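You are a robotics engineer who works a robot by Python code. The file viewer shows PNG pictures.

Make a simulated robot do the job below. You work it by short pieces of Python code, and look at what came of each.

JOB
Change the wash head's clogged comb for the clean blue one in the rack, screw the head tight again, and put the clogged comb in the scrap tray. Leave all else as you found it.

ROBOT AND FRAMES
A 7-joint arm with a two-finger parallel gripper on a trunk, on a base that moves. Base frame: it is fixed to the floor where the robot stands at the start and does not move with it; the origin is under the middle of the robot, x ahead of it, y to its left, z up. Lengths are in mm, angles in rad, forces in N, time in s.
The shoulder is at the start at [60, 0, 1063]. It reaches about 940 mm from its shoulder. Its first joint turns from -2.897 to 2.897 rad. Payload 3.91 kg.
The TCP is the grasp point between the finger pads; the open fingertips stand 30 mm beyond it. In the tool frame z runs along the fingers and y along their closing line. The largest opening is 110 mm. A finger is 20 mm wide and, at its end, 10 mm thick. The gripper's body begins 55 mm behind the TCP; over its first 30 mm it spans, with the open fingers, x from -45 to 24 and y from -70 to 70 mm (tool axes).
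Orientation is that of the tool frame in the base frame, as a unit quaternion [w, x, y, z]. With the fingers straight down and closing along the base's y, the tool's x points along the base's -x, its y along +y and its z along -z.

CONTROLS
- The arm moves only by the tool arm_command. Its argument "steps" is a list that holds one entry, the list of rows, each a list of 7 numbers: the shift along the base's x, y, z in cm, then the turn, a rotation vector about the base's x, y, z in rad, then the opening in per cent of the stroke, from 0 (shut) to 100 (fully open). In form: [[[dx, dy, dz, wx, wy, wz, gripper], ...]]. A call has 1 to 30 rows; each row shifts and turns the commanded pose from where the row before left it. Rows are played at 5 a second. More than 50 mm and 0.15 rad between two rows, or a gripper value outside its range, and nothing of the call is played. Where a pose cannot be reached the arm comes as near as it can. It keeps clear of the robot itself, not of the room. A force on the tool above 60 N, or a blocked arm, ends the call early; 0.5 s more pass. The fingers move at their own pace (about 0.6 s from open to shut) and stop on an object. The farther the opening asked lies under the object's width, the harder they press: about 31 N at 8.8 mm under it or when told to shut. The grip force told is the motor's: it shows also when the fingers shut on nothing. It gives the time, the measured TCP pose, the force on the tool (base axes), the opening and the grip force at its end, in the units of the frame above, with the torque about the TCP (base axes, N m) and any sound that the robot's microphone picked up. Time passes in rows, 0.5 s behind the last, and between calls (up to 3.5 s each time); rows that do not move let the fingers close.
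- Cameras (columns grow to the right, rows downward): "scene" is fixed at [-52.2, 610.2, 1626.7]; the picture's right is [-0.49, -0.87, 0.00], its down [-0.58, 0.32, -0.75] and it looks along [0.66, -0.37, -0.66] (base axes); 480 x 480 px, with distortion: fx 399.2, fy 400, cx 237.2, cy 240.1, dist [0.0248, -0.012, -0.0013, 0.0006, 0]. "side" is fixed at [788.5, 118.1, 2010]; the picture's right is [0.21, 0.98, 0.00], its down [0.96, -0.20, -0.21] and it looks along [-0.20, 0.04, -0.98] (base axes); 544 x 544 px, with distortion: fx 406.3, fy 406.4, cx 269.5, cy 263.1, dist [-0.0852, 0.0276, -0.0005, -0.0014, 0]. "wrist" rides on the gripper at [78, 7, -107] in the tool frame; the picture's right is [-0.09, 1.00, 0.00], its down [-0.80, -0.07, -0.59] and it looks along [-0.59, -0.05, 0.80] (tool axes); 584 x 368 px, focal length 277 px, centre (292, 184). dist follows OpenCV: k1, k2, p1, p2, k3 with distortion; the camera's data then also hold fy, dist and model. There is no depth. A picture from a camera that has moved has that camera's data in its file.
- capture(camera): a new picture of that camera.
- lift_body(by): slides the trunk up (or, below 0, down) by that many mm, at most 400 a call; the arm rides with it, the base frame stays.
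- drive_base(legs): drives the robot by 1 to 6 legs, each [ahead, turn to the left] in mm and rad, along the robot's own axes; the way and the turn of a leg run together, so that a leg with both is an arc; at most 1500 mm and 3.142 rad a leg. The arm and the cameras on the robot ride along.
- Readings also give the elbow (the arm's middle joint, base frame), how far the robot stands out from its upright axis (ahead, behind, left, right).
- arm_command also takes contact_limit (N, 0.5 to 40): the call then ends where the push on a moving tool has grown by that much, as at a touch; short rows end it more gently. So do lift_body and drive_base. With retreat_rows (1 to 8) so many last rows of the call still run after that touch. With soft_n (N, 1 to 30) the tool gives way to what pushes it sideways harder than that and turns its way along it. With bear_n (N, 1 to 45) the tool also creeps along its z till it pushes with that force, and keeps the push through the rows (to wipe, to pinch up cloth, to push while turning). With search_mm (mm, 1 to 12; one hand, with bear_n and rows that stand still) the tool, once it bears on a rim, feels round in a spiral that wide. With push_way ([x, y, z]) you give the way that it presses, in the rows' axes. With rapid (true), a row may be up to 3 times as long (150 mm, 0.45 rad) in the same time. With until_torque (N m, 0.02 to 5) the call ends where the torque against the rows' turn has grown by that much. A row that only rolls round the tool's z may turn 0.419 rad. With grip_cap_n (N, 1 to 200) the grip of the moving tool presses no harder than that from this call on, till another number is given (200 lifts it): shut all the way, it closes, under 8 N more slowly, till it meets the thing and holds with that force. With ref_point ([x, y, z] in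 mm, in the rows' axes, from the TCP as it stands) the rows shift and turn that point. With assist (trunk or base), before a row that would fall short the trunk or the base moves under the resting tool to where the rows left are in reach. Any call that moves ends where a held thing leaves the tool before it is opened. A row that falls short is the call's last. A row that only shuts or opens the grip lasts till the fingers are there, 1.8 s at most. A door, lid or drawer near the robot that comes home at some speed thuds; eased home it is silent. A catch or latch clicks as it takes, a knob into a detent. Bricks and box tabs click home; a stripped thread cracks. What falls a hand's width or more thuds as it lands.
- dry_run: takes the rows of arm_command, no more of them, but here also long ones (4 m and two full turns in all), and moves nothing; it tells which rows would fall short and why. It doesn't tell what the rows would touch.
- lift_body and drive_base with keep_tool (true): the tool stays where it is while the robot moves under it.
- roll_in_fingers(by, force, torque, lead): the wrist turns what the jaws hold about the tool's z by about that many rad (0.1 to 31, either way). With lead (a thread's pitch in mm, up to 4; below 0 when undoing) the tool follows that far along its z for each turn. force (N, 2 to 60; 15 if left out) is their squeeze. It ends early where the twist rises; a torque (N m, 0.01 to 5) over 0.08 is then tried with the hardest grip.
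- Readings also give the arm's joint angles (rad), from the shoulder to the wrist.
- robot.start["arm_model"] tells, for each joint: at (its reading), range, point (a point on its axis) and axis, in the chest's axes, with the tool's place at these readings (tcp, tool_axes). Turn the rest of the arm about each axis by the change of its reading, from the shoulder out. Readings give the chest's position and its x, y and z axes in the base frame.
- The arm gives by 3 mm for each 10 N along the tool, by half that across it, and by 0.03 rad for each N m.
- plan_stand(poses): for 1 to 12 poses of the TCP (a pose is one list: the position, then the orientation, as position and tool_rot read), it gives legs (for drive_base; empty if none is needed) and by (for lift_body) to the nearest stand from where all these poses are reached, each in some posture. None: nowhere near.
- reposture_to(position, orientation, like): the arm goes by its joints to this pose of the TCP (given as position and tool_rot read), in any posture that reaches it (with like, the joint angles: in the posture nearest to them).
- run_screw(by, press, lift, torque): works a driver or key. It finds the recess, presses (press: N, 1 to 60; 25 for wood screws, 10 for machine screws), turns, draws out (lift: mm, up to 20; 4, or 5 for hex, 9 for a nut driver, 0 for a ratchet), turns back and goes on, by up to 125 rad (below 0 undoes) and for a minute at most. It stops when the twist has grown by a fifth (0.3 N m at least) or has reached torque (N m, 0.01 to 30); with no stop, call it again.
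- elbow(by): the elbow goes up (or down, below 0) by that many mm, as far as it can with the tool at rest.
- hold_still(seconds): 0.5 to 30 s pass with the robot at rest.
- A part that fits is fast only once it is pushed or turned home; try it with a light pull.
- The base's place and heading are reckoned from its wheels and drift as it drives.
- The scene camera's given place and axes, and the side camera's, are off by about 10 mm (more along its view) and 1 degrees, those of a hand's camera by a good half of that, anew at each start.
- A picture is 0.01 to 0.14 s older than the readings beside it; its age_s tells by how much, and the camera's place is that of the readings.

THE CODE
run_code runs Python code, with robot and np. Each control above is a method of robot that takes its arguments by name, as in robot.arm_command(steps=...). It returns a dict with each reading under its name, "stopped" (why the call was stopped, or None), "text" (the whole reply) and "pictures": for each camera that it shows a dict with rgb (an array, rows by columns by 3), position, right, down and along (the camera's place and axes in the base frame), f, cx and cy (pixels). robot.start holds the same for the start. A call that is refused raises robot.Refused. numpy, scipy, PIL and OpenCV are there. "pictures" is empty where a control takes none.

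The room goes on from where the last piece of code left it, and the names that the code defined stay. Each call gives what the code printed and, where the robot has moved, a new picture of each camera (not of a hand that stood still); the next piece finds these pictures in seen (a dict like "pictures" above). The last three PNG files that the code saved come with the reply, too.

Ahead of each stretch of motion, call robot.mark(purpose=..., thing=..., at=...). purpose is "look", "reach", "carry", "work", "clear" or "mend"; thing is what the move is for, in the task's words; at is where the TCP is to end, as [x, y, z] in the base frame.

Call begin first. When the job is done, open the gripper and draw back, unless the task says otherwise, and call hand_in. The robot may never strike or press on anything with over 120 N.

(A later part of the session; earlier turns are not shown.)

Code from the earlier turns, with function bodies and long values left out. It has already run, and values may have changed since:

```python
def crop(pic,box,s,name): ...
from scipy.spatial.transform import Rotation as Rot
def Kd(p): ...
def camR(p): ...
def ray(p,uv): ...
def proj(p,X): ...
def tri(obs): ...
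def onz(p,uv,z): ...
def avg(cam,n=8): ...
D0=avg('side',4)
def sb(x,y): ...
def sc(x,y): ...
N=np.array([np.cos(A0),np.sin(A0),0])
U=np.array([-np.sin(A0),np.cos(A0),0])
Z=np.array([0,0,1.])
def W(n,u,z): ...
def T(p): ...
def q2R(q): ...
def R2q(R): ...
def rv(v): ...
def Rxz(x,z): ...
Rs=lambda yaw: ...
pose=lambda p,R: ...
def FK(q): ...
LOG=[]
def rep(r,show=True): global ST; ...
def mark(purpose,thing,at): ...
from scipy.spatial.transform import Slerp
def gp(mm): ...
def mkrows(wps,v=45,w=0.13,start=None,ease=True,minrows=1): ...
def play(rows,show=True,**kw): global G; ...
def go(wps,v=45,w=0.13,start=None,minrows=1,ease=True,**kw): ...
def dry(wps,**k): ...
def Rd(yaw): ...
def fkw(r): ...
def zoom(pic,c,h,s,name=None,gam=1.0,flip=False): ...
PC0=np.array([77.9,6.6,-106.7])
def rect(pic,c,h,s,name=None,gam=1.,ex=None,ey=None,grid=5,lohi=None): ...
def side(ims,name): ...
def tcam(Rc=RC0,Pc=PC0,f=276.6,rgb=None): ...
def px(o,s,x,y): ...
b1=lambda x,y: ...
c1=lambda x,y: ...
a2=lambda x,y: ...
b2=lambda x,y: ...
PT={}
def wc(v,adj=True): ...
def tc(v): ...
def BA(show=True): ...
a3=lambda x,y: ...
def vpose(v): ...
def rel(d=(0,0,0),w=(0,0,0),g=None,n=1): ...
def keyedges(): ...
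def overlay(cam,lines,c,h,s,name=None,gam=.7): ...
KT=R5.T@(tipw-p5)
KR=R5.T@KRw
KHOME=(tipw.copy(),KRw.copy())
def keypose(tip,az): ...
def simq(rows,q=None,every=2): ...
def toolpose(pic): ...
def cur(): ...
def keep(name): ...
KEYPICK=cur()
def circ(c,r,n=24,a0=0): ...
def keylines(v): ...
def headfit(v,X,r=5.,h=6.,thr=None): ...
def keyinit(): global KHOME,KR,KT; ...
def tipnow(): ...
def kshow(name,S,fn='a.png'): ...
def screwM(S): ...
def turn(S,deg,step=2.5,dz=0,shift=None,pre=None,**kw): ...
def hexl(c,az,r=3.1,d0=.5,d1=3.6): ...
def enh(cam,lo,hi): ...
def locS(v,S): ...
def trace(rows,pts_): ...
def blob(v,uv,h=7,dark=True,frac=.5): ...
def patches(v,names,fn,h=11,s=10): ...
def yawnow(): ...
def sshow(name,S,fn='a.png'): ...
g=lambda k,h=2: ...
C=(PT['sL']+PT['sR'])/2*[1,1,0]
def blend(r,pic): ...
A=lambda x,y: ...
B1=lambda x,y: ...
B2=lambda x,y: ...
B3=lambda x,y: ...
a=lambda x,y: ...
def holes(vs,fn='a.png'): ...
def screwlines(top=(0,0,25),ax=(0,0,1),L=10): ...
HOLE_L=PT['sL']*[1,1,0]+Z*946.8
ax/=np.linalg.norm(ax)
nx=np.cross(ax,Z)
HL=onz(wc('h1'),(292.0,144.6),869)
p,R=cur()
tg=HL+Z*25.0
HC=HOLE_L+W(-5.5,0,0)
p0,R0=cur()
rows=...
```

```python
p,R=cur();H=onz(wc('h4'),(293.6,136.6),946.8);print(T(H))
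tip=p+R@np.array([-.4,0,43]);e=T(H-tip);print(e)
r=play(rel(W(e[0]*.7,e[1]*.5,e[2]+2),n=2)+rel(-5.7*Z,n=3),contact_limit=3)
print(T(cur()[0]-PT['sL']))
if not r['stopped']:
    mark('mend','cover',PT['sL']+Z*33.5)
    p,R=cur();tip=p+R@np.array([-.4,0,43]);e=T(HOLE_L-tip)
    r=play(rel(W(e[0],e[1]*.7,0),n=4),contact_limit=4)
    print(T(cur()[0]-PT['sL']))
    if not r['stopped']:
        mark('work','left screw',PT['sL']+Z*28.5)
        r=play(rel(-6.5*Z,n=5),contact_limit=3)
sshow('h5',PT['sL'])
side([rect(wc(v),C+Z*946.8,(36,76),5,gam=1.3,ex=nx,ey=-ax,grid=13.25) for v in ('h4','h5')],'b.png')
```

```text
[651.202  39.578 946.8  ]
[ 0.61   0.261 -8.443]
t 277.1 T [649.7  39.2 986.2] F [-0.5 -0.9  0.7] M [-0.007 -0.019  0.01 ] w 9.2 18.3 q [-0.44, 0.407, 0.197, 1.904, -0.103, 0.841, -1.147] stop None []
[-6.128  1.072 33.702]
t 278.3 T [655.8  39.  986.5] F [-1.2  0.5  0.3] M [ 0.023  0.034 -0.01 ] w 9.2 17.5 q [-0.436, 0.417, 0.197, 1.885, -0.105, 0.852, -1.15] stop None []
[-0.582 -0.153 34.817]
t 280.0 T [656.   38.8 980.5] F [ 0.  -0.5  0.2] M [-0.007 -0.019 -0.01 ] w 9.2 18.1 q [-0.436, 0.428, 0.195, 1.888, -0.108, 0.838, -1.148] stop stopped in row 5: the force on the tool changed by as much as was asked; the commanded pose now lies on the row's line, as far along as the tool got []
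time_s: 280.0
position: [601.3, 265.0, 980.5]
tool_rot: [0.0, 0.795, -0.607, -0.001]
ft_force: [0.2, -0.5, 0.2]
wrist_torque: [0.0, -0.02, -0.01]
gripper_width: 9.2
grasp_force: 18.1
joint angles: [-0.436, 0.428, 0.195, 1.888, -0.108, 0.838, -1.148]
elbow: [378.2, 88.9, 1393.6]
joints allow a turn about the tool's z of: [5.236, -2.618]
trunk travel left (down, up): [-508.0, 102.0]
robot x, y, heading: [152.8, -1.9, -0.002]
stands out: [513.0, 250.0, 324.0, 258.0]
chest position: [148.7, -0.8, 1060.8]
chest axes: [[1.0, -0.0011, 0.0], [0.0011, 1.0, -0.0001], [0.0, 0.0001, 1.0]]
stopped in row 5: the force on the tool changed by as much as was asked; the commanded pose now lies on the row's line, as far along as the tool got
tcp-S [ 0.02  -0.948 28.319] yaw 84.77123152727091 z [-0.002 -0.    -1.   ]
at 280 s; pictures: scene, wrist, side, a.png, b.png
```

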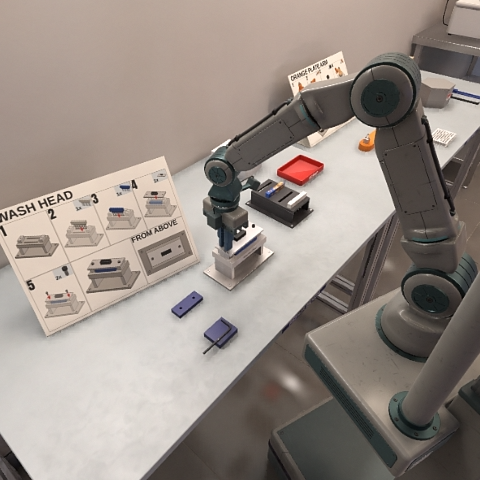

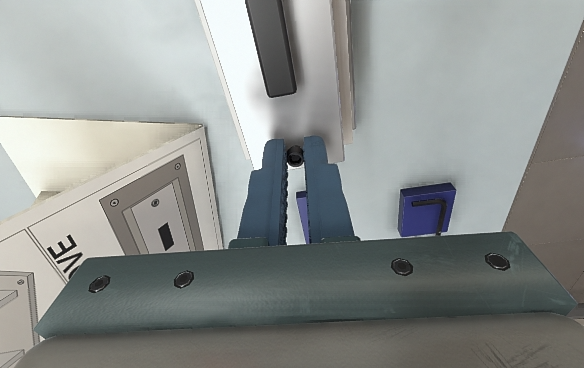

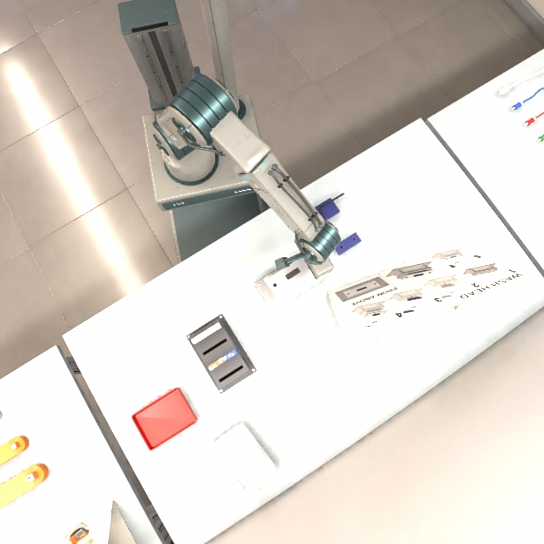

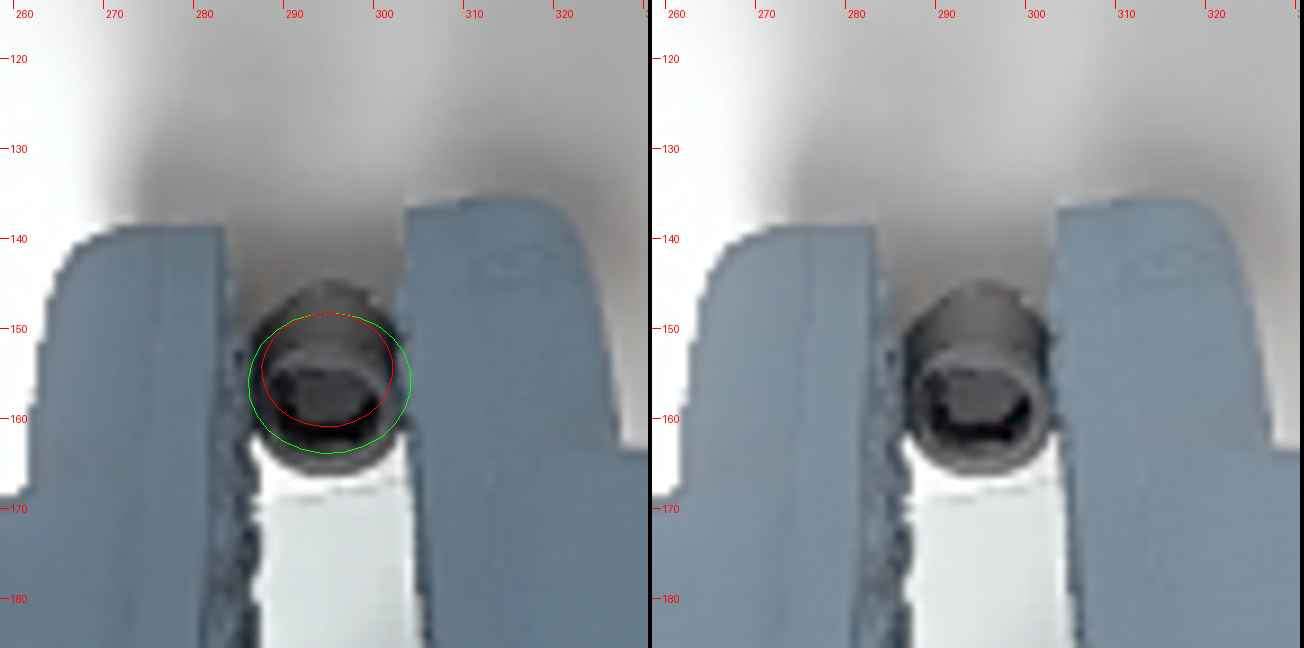

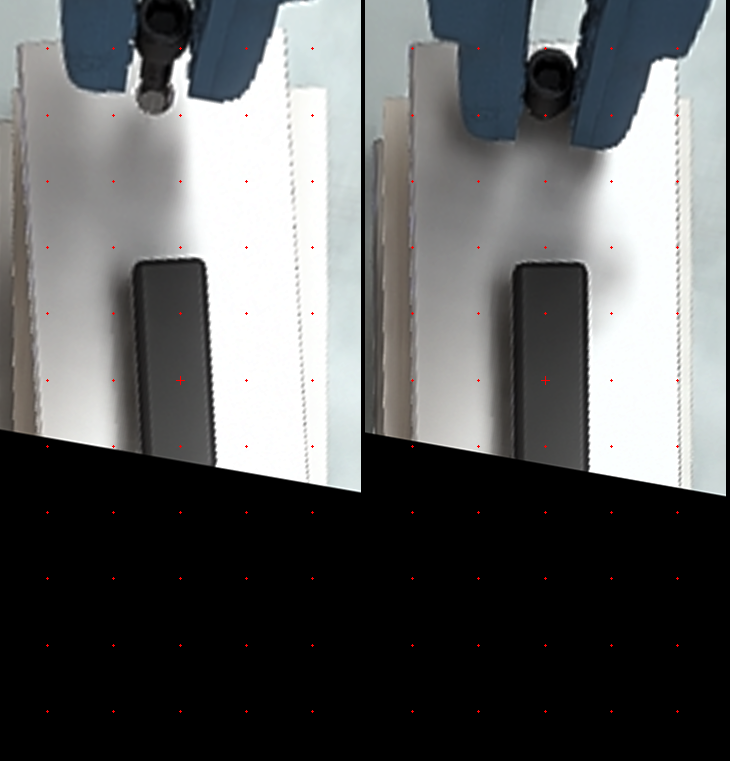

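```python
mark('work','left screw',PT['sL']+Z*25.3)
r=play(rel(W(0,.3,-.5)))
r=rep(robot.roll_in_fingers(by=31,force=15,lead=0.6,torque=0.2));print(r['text'].split('chest axes')[1],r.get('mean force'))
G=gp(r['gripper_width']) if r['grasp_force']<5 else 0.
sshow('h6',PT['sL'])
```

```text
t 280.3 T [656.   38.8 980.5] F [-0.5  0.1  0.8] M [-0.037  0.014  0.03 ] w 9.2 17.7 q [-0.436, 0.428, 0.195, 1.888, -0.108, 0.838, -1.148] stop None []
t 340.8 T [657.3  38.3 978.6] F [0.4 0.1 0. ] M [-0.003 -0.009  0.   ] w 16.2 0.1 q [-1.407, 0.723, -1.131, 1.895, 0.78, 1.044, 3.005] stop None []
: [[1.0, -0.001, -0.0001], [0.001, 1.0, -0.0001], [0.0001, 0.0001, 1.0]]
fingers rolled: 30.02
strokes: 10 [0.06, -0.04, 0.05]
tcp-S [ 0.383 -0.664 25.755] yaw 163.67157576093086 z [ 0.001  0.012 -1.   ]
at 341 s; pictures: scene, wrist, side, a.png
```

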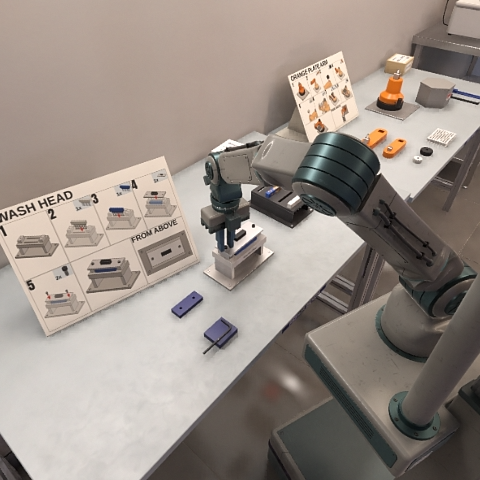

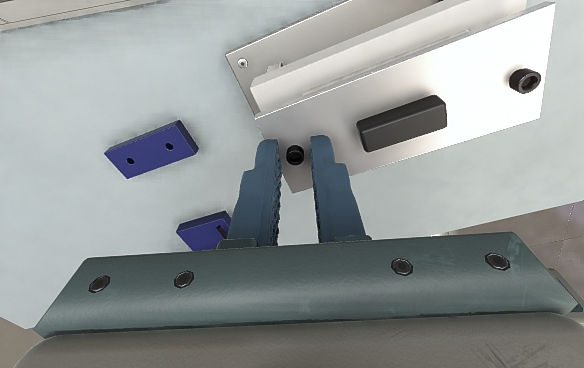

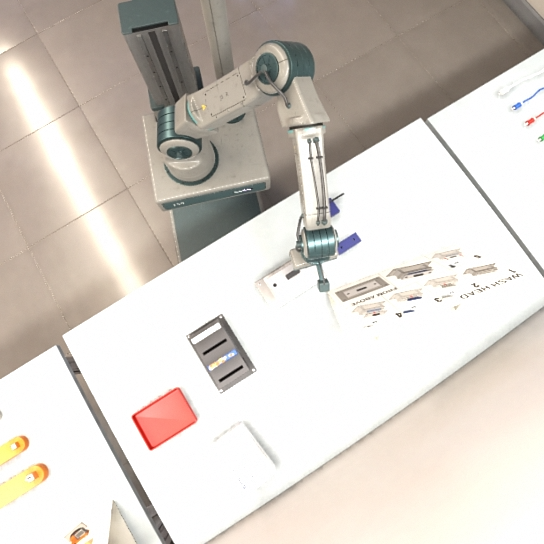

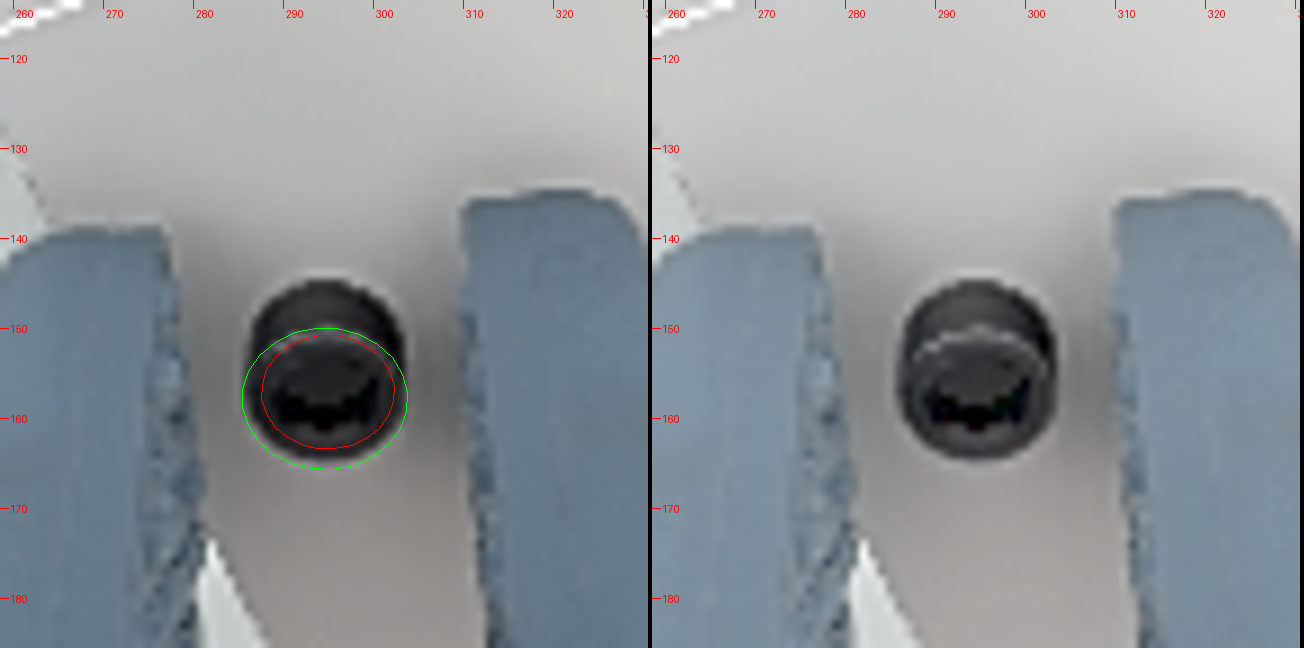

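```python
print(LOG[-1]['text'])
side([rect(wc('h6'),PT['sL'],7,24,gam=.6,grid=2,lohi=(0,100)),rect(wc('h6'),PT['sR']+Z*1.1,7,24,gam=.6,grid=2,lohi=(0,140)),zoom(wc('h6'),(525,80),21,8,gam=.6)],'b.png')
p0,R0=cur();y0=yawnow()-360
mark('reach','right screw',PT['sR']+Z*26)
wps=[(p0+Z*22,Rd(y0+8),gp(18)),(W(656,15,1008),Rd(y0+55),gp(18)),(W(655.5,-55,1008),Rd(y0+135),gp(18)),(PT['sR']+Z*38,Rd(-15),gp(18))]
rows=mkrows(wps);print(len(rows),robot.dry_run(steps=[rows[:30]])['text'])
r=play(rows)
sshow('i1',PT['sR']+Z*1.1)
```

```text
time_s: 340.8
position: [602.7, 265.0, 978.6]
tool_rot: [-0.006, 0.999, 0.035, -0.002]
ft_force: [0.3, 0.2, 0.0]
mean force: [0.06, -0.04, 0.05]
wrist_torque: [0.0, -0.01, 0.0]
gripper_width: 16.2
grasp_force: 0.1
joint angles: [-1.407, 0.723, -1.131, 1.895, 0.78, 1.044, 3.005]
elbow: [286.2, 254.0, 1337.6]
trunk travel left (down, up): [-507.0, 103.0]
robot x, y, heading: [152.8, -2.0, -0.002]
stands out: [556.0, 250.0, 340.0, 258.0]
chest position: [148.7, -0.8, 1060.7]
chest axes: [[1.0, -0.001, -0.0001], [0.001, 1.0, -0.0001], [0.0001, 0.0001, 1.0]]
fingers rolled: 30.02
strokes: 10
26 every row is in reach
t 346.4 T [655.4 -72.4 989.8] F [-1.5 -0.2  0.5] M [ 0.015 -0.016  0.05 ] w 19.3 0.1 q [-0.735, 0.41, -0.466, 1.932, 0.241, 0.852, 0.049] stop None []
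tcp-S [ 0.215 -0.01  36.441] yaw -15.081033291222045 z [ 0.001  0.    -1.   ]
at 346 s; pictures: scene, wrist, side, b.png, a.png
```

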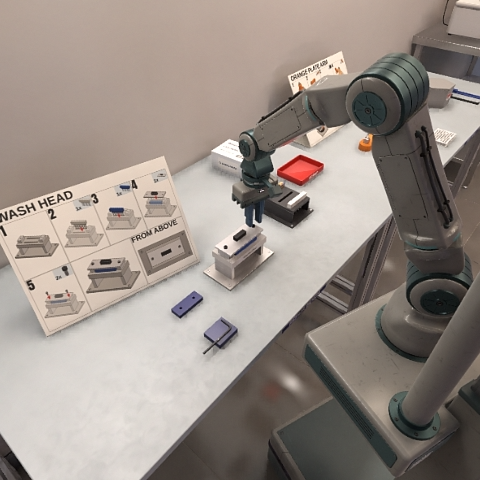

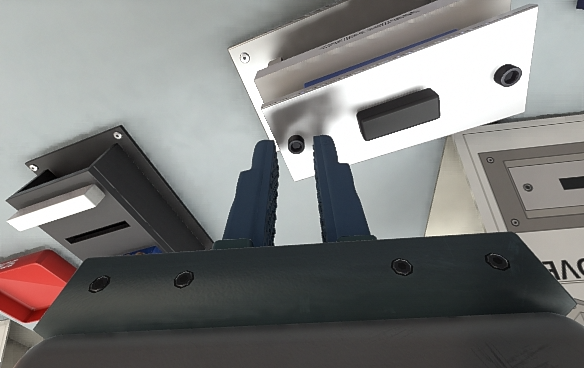

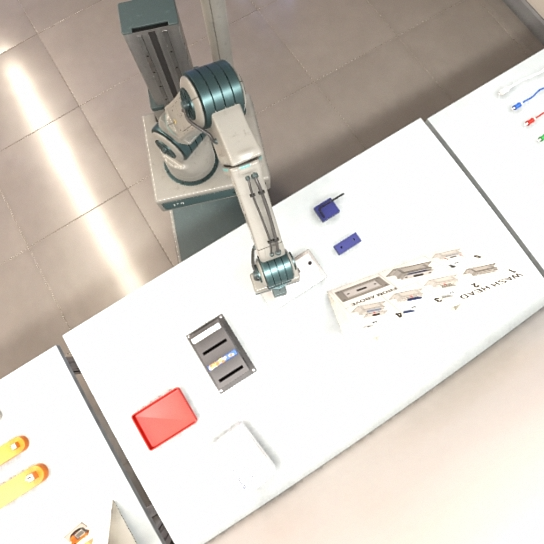

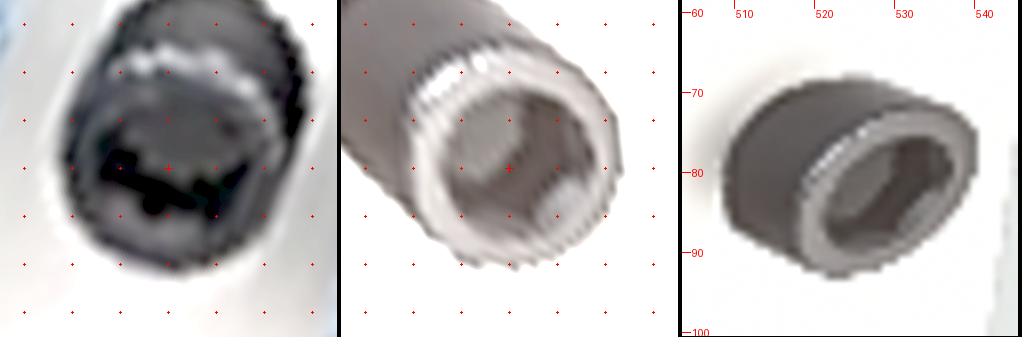

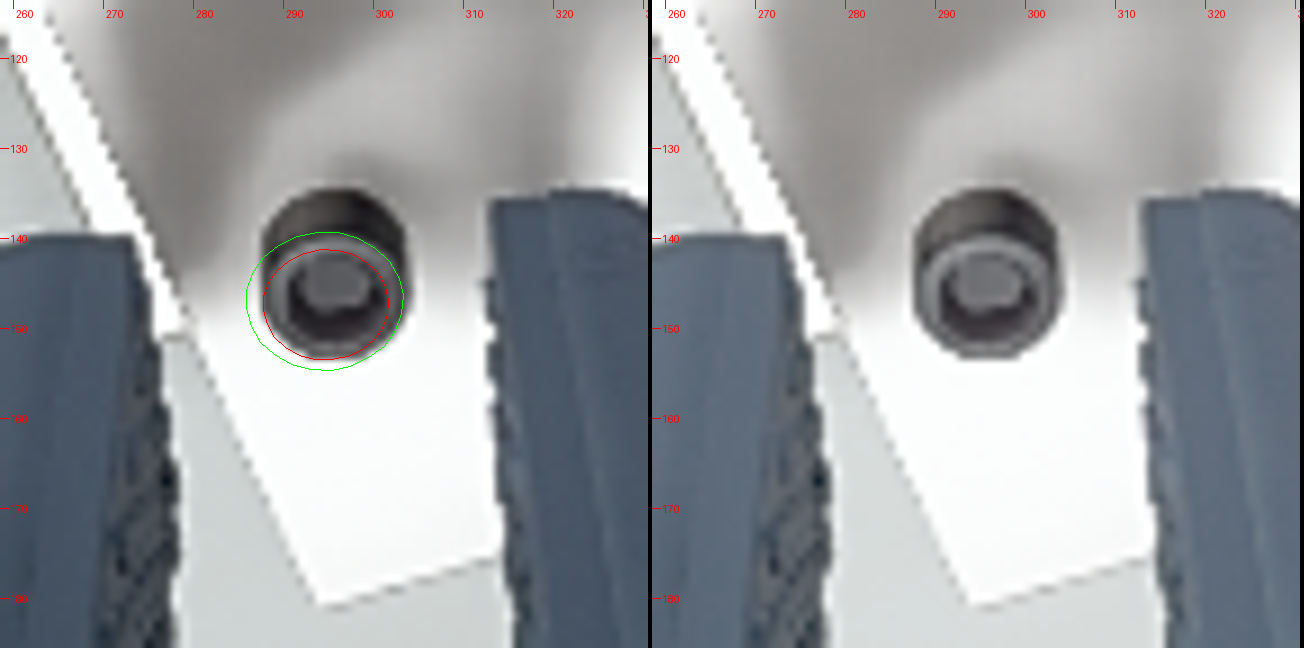

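```python
S=onz(wc('i1'),(295.8,146.6),PT['sR'][2]+1.1);print(T(S))
p,R=cur();tg=S+Z*25.2;tg[:2]=p[:2]+.8*(tg-p)[:2]
r=go([(tg,Rd(-15),None)],v=5,ease=False,contact_limit=4)
keep('i2');p,R=cur();X=onz(wc('i2'),headfit('i2',S,thr=55),S[2]);o=R.T@(X-p);print(o)
mark('work','right screw',tg)
if np.hypot(o[0],o[1])>.8: play(rel(R@np.array([o[0]*.6,o[1]*.6,0])))
r=rep(robot.roll_in_fingers(by=9.4,force=30,lead=0.8,torque=0.2));print(r['text'].split('chest axes')[1],r.get('mean force'))
G=gp(r['gripper_width']) if r['grasp_force']<5 else 0.
sshow('i3',PT['sR'])
side([rect(wc('i3'),PT['sR'],7,24,gam=.6,grid=2,lohi=(0,120)),rect(wc('i1'),PT['sL'],7,24,gam=.6,grid=2,lohi=(0,140)),rect(wc('i2'),PT['sL'],7,24,gam=.6,grid=2,lohi=(0,140)),zoom(wc('i1'),(508,75),21,8,gam=.6)],'b.png')
```

```text
[655.38  -72.254 953.493]
t 347.4 T [654.8 -71.7 978.2] F [-0.6  0.2  0.3] M [-0.003 -0.009  0.   ] w 19.3 0.1 q [-0.754, 0.435, -0.487, 1.943, 0.271, 0.829, 0.03] stop None []
i2 shift [-4.078 -3.276] size 1.12
[ 1.791 -2.552 24.608]
t 348.0 T [652.6 -72.7 980.1] F [-0.5 -0.3 -0.8] M [ 0.022  0.002 -0.01 ] w 19.3 0.0 q [-0.752, 0.429, -0.489, 1.948, 0.269, 0.827, 0.028] stop None []
t 370.7 T [655.1 -73.  978.3] F [ 0.7  0.4 -0.9] M [ 0.009 -0.003  0.03 ] w 16.4 0.0 q [-0.757, 0.442, -0.496, 1.934, 0.272, 0.843, 1.108] stop it turns too hard, or the strokes slip, at about 0.15 N m []
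: [[1.0, -0.0011, -0.0001], [0.0011, 1.0, -0.0002], [0.0001, 0.0002, 1.0]]
fingers rolled: 6.964
strokes: 5
stopped: it turns too hard, or the strokes slip, at about 0.15 N m [-0.35, -0.23, 0.16]
tcp-S [ 0.505 -0.222 25.824] yaw -77.21138394045383 z [-0.01  -0.002 -1.   ]
at 371 s; pictures: scene, wrist, side, a.png, b.png
```

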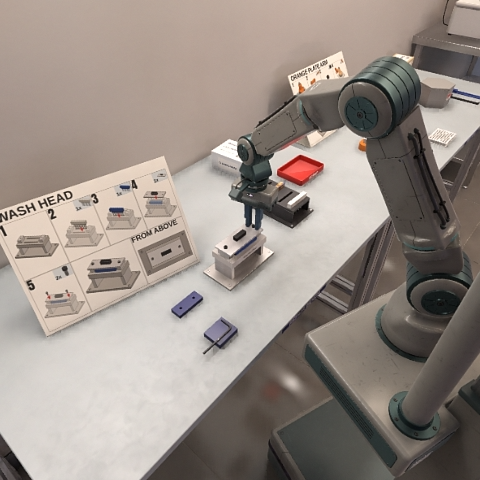

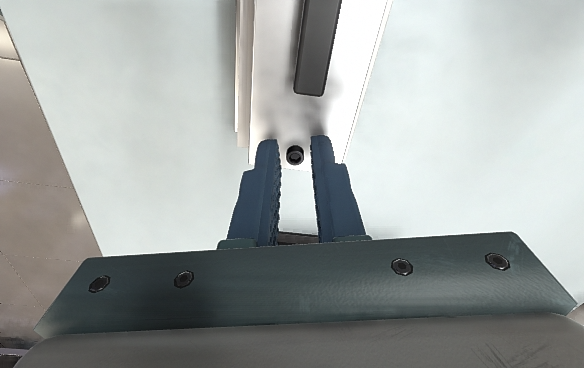

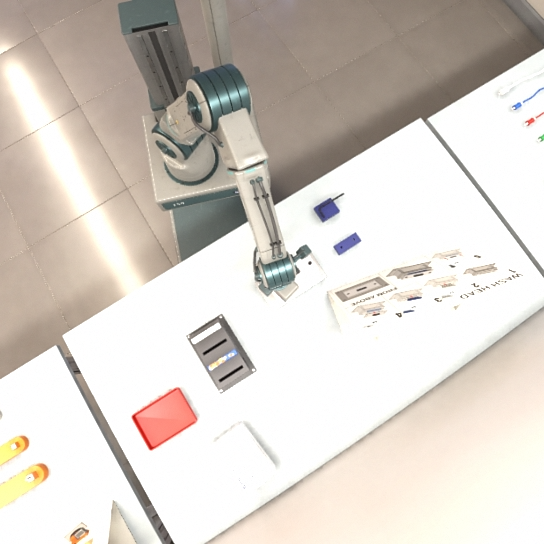

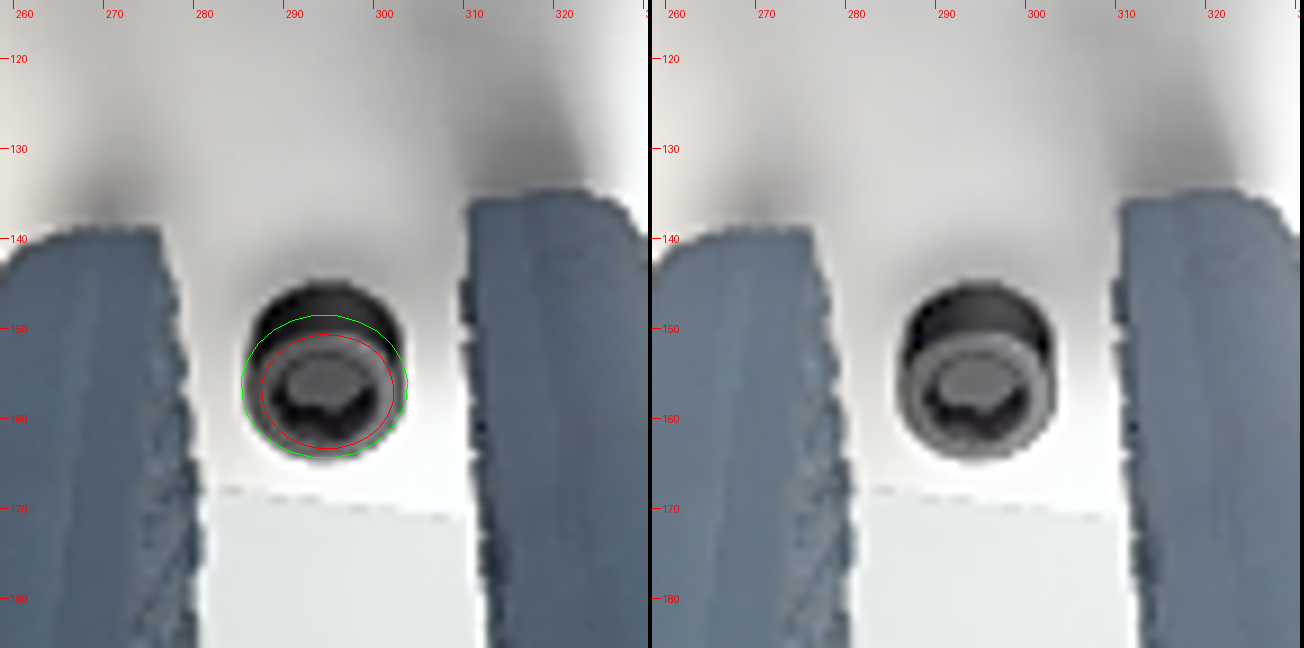

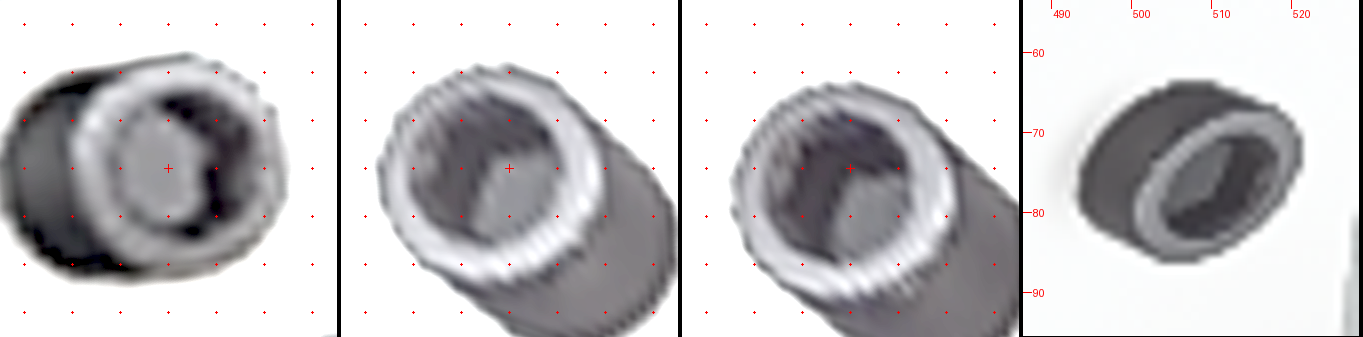

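```python
p0,R0=cur();pk,Rk2=KEYPICK
mark('reach','hex key',pk)
Rm=Slerp([0,1],Rot.from_matrix([Rd(20),Rk2]))
wps=[(p0+Z*22,Rd(-70),gp(18)),(W(640,-40,1012),Rd(-42),gp(18)),(W(560,110,1005),Rd(20),gp(18)),(pk-70*Rk2[:,2]-U*12,Rm(.9).as_matrix(),gp(16)),(pk-18*Rk2[:,2],Rk2,gp(13))]
rows=mkrows(wps);print(len(rows),robot.dry_run(steps=[rows[:30]])['text'])
r=play(rows,grip_cap_n=200)
keep('j1')
overlay(wc('j1'),[KHOME[0]+e@KHOME[1].T for e in keyedges()],(270,105),(80,105),5,'a.png')
p,R=cur();print(R.T@(pk-p),Rot.from_matrix(R@Rk2.T).as_rotvec())
```

```text
25 every row is in reach
t 376.3 T [501.6 234.9 900.2] F [ 0.3 -0.4  0.1] M [-0.019  0.007  0.01 ] w 13.6 0.1 q [-1.504, 0.463, -0.182, 2.297, -1.323, 0.368, 0.682] stop None []
a.png origin [190   0] 5
[-1.451 -0.606 17.081] [-0.006 -0.002 -0.   ]
at 376 s; pictures: scene, wrist, side, a.png
```

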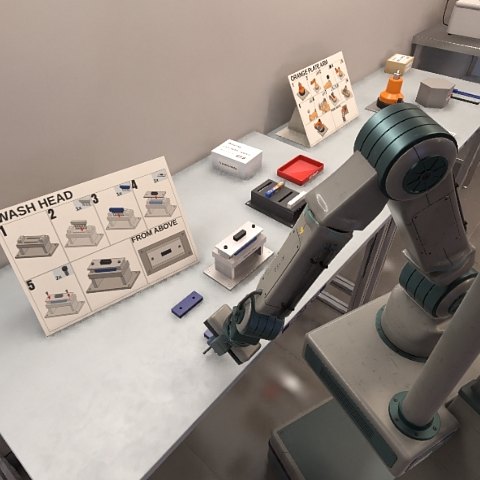

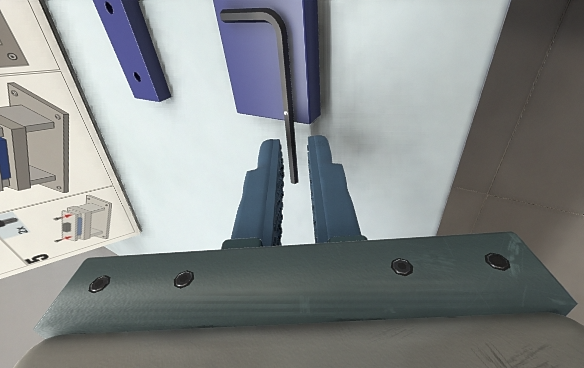

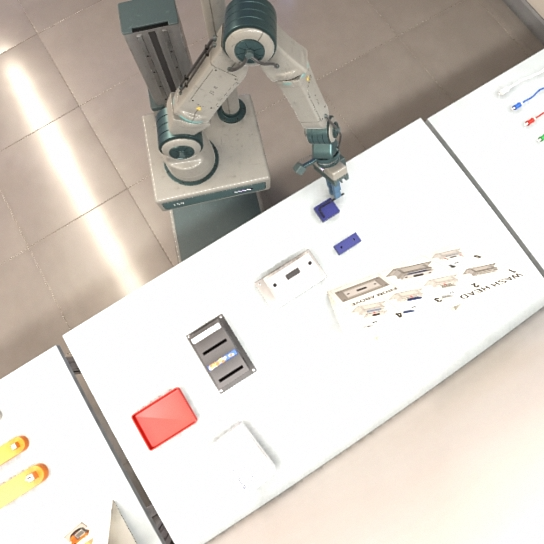

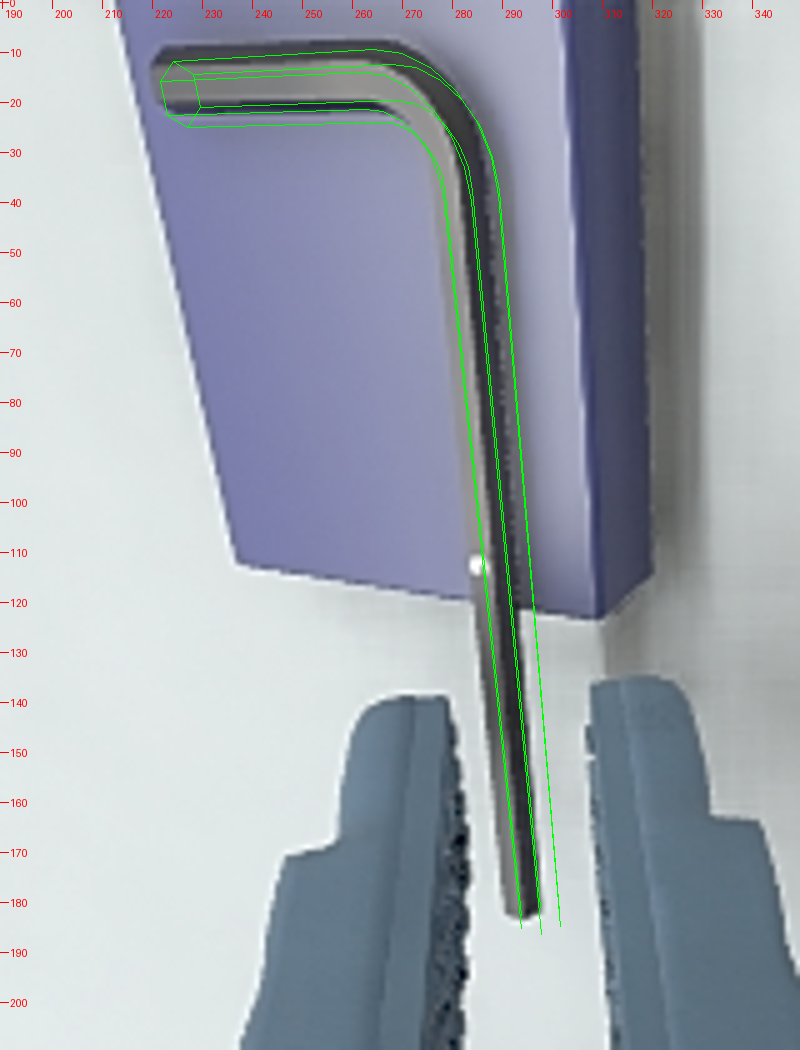

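```python
tg=pk+W(1.2,-.4,.2)
r=go([(tg,Rk2,None)],v=5,ease=False,contact_limit=5)
print(T(cur()[0]-tg))
r=play(rel(g=0));keep('j2')
overlay(tc('j2'),[KT+e@KR.T for e in keyedges()],(270,105),(80,105),5,'a.png')
side([zoom(wc('j2'),(222,20),(16,14),18,gam=.7),zoom(wc('v5'),(222,20),(16,14),18,gam=.7)],'b.png')
```

```text
t 377.5 T [513.3 236.5 887.6] F [-0.3 -1.1  1.1] M [-0.035 -0.008  0.02 ] w 13.6 0.0 q [-1.51, 0.508, -0.215, 2.279, -1.414, 0.328, 0.771] stop None []
[0.579 1.553 1.733]
t 378.1 T [513.6 236.5 887.6] F [-0.8 -0.4 -0.1] M [-0.025  0.02   0.01 ] w 4.1 30.6 q [-1.51, 0.508, -0.213, 2.279, -1.414, 0.328, 0.77] stop None []
a.png origin [190   0] 5
at 378 s; pictures: scene, wrist, side, a.png, b.png
```

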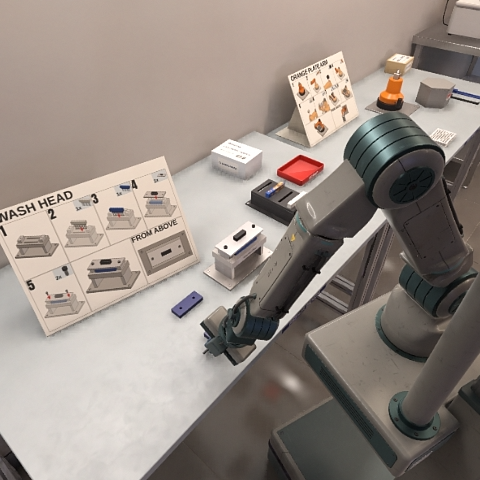

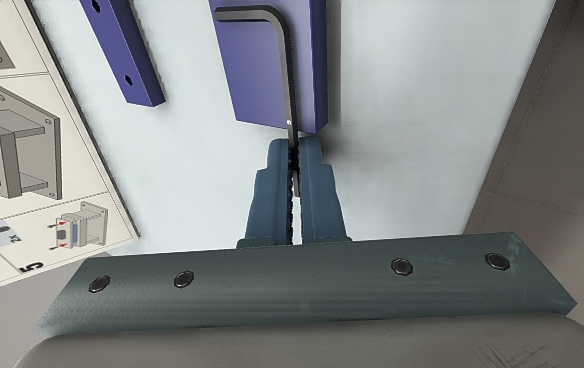

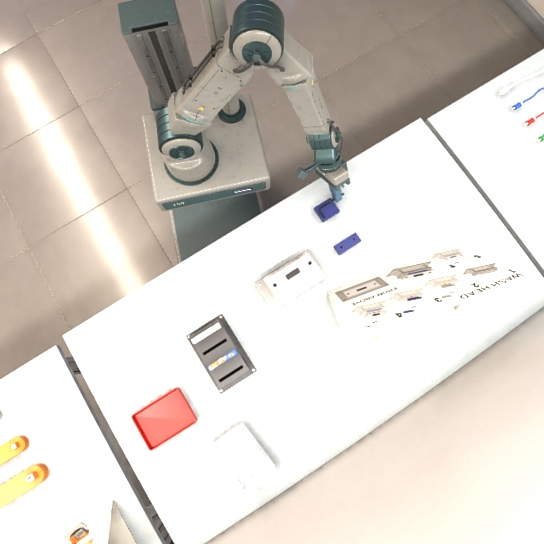

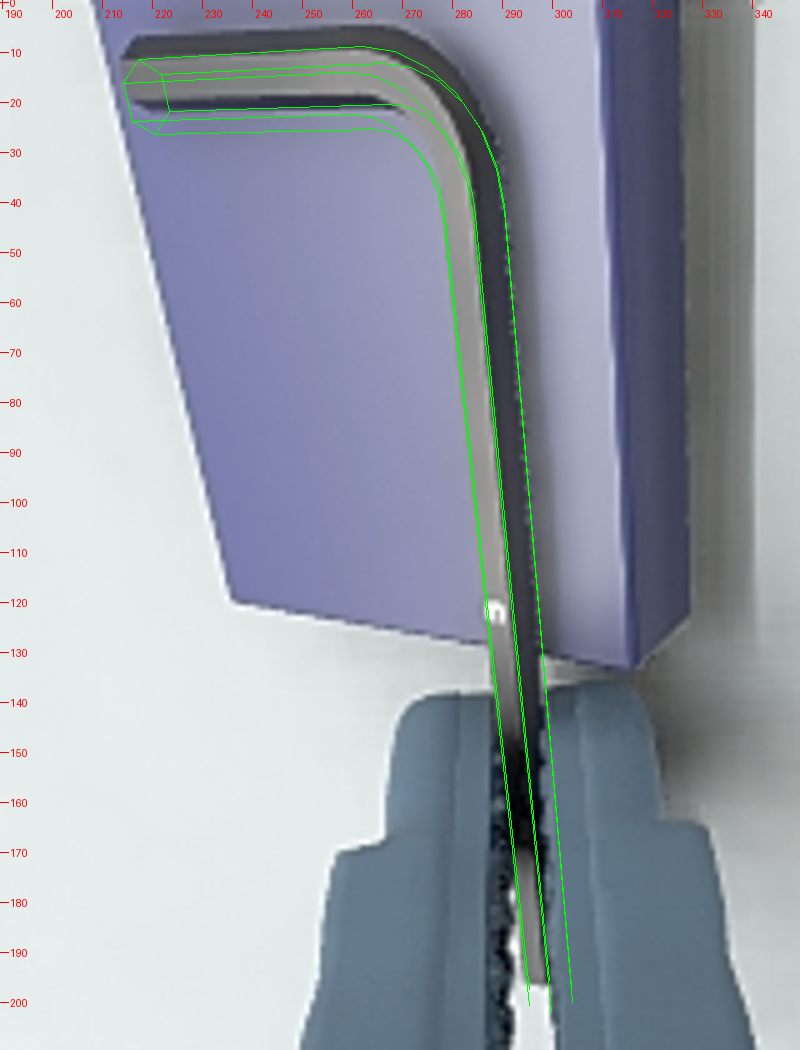

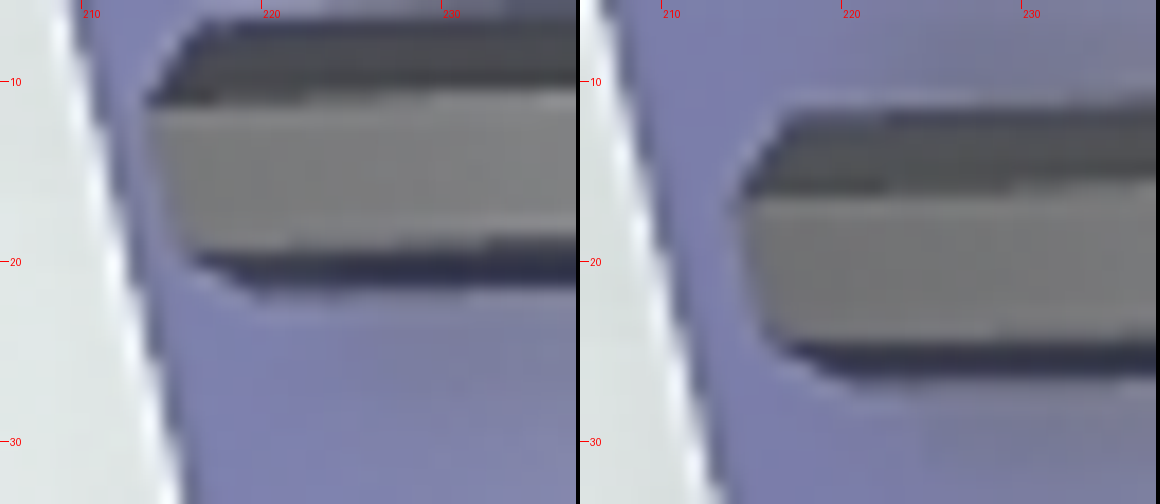

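```python
KEYPICK2=cur();p0,R0=KEYPICK2;ztop=PT['kFL'][2]+5
tipw=(onz(wc('j2'),(213.5,11.4),ztop)+onz(wc('j2'),(215.3,19.3),ztop))/2-2.5*Z
KT_old=KT.copy();KT=R0.T@(tipw-p0);print(KT_old,KT)
pa,Ra=keypose(PT['sL']+Z*12,-20)
sl=Slerp([0,1],Rot.from_matrix([R0,Ra]))
wps=[(p0+Z*25,R0,0),(W(565,170,1030),sl(.3).as_matrix(),0),(pa+Z*30-N*22+U*12,sl(.92).as_matrix(),0),(pa,Ra,0)]
rows=mkrows(wps);trace(rows,[KT,PC0]);t=robot.dry_run(steps=[rows])['text'];print(t)
if 'every row' in t:
    mark('carry','hex key to the left screw',pa)
    r=play(rows)
    kshow('j3',PT['sL'])
    side([rect(wc('j3'),PT['sL'],7,24,gam=.6,grid=2,lohi=(0,110))],'b.png')
```

```text
[ 66.14  -28.144  39.152] [ 67.756 -28.423  40.886]
[512. 237. 908.] [557. 169. 886.] [453. 159. 996.]
[515. 234. 940.] [553. 165. 911.] [ 454.  154. 1025.]
[522. 225. 969.] [554. 155. 933.] [ 460.  143. 1052.]
[533. 211. 995.] [557. 142. 952.] [ 469.  127. 1074.]
[ 546.  195. 1014.] [562. 129. 965.] [ 479.  110. 1091.]
[ 558.  179. 1027.] [566. 116. 972.] [ 489.   94. 1101.]
[ 569.  165. 1031.] [569. 106. 970.] [ 497.   80. 1102.]
[ 579.  151. 1032.] [571.  98. 968.] [ 504.   66. 1101.]
[ 589.  136. 1034.] [573.  89. 966.] [ 511.   52. 1100.]
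[ 599.  121. 1035.] [576.  81. 965.] [ 519.   38. 1099.]
[ 610.  105. 1036.] [580.  73. 964.] [ 526.   23. 1098.]
[ 620.   89. 1037.] [584.  65. 965.] [ 533.    9. 1097.]
[ 631.   73. 1038.] [589.  58. 966.] [ 541.   -4. 1096.]
[ 642.   58. 1038.] [596.  52. 969.] [ 550.  -16. 1096.]
[ 654.   44. 1039.] [603.  47. 972.] [ 558.  -28. 1096.]
[ 666.   31. 1039.] [612.  43. 976.] [ 568.  -38. 1096.]
[ 678.   18. 1039.] [622.  40. 980.] [ 578.  -47. 1097.]
[ 691.    8. 1039.] [634.  39. 986.] [ 589.  -54. 1097.]
[ 706.   -1. 1021.] [649.  39. 973.] [ 603.  -59. 1080.]
[ 713.   -4. 1009.] [656.  39. 964.] [ 609.  -61. 1069.]
every row is in reach
t 382.7 T [ 711.5   -6.3 1009.1] F [ 0.   0.4 -0.3] M [ 0.019 -0.007  0.01 ] w 4.1 30.9 q [-0.009, 0.543, 0.164, 1.962, 1.279, 1.016, -0.815] stop None []
tip-screw [-0.41 -1.78 12.34] az -19.8 up [-0.002 -0.002  1.   ]
at 383 s; pictures: scene, wrist, side, a.png, b.png
```

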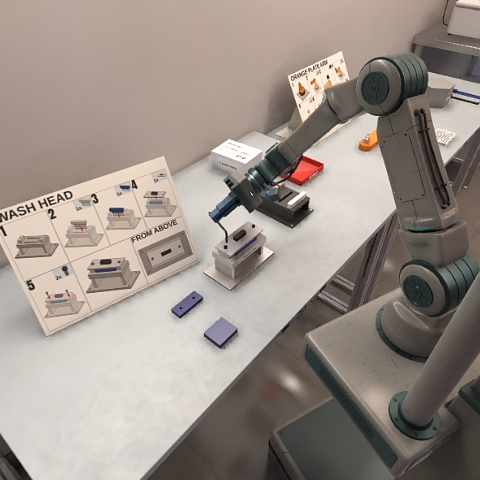

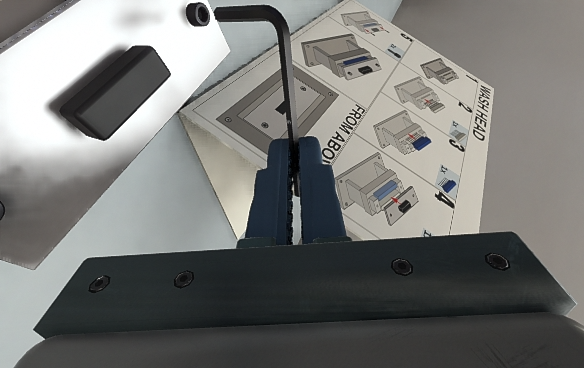

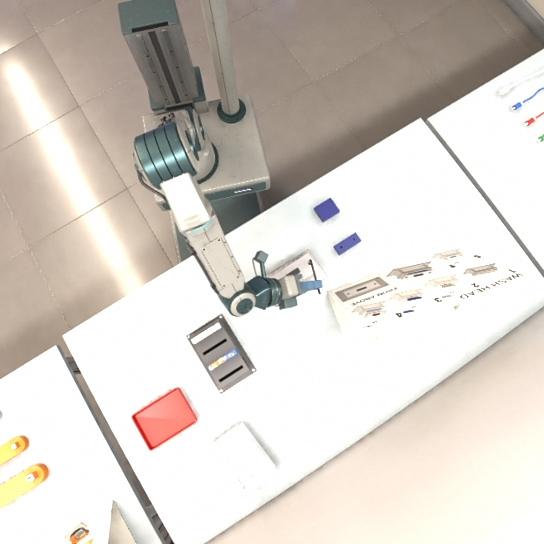

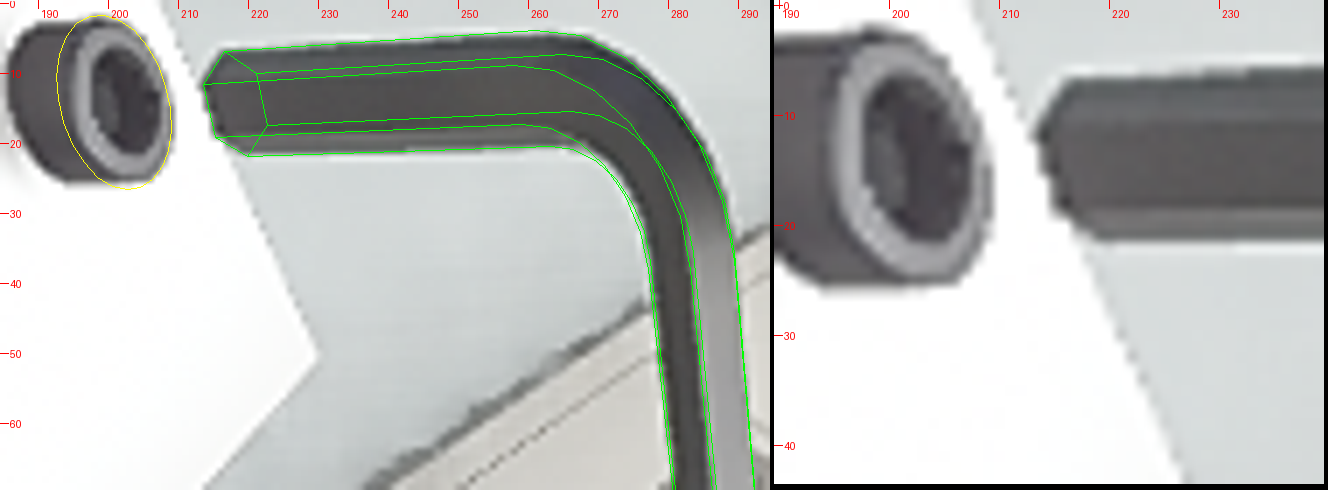

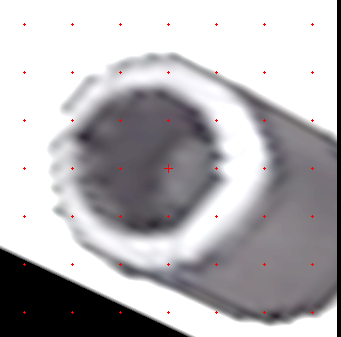

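```python
SL=PT['sL']+W(.1,.6,0)
t,az,up=tipnow();e=T(SL-t);print(e)
mark('work','left screw',cur()[0]+SL-t-3.5*Z)
r=play(rel(W(e[0]*.85,e[1]*.85,e[2]+2),n=3))
kshow('j4',SL,'b.png')
t,az,up=tipnow();e=T(SL-t)
r=play(rel(W(e[0]*.5,e[1]*.5,-.8))+rel((e[2]-3.8)*Z,n=5),contact_limit=3.5)
kshow('j5',SL)
```

```text
[  0.506   2.377 -12.343]
t 383.8 T [ 713.1   -1.6 1000.6] F [-0.2  0.5  0.4] M [-0.007 -0.019  0.   ] w 4.1 30.6 q [-0.012, 0.562, 0.169, 1.967, 1.292, 1.002, -0.84] stop None []
tip-screw [-0.33  1.06  2.42] az -19.7 up [-0.002 -0.002  1.   ]
t 385.4 T [713.1  -3.  995.9] F [0.9 0.5 0.1] M [ 0.018 -0.039 -0.01 ] w 4.1 30.8 q [-0.01, 0.572, 0.171, 1.967, 1.299, 1.0, -0.848] stop stopped in row 6: the force on the tool changed by as much as was asked; the commanded pose now lies on the row's line, as far along as the tool got []
time_s: 385.4
position: [669.4, 245.8, 995.9]
tool_rot: [-0.004, -0.002, 0.865, 0.502]
ft_force: [0.7, 0.8, 0.1]
wrist_torque: [0.03, -0.03, -0.01]
gripper_width: 4.1
grasp_force: 30.8
joint angles: [-0.01, 0.572, 0.171, 1.967, 1.299, 1.0, -0.848]
elbow: [446.5, 11.0, 1361.4]
joints allow a turn about the tool's z of: [3.84, -4.014]
trunk travel left (down, up): [-508.0, 102.0]
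robot x, y, heading: [152.8, -2.0, -0.002]
stands out: [580.0, 250.0, 279.0, 258.0]
chest position: [148.8, -0.8, 1060.8]
chest axes: [[1.0, -0.0011, -0.0002], [0.0011, 1.0, -0.0001], [0.0002, 0.0001, 1.0]]
stopped in row 6: the force on the tool changed by as much as was asked; the commanded pose now lies on the row's line, as far along as the tool got
tip-screw [ 0.4   0.99 -1.52] az -19.9 up [-0.    -0.006  1.   ]
at 385 s; pictures: scene, wrist, side, b.png, a.png
```

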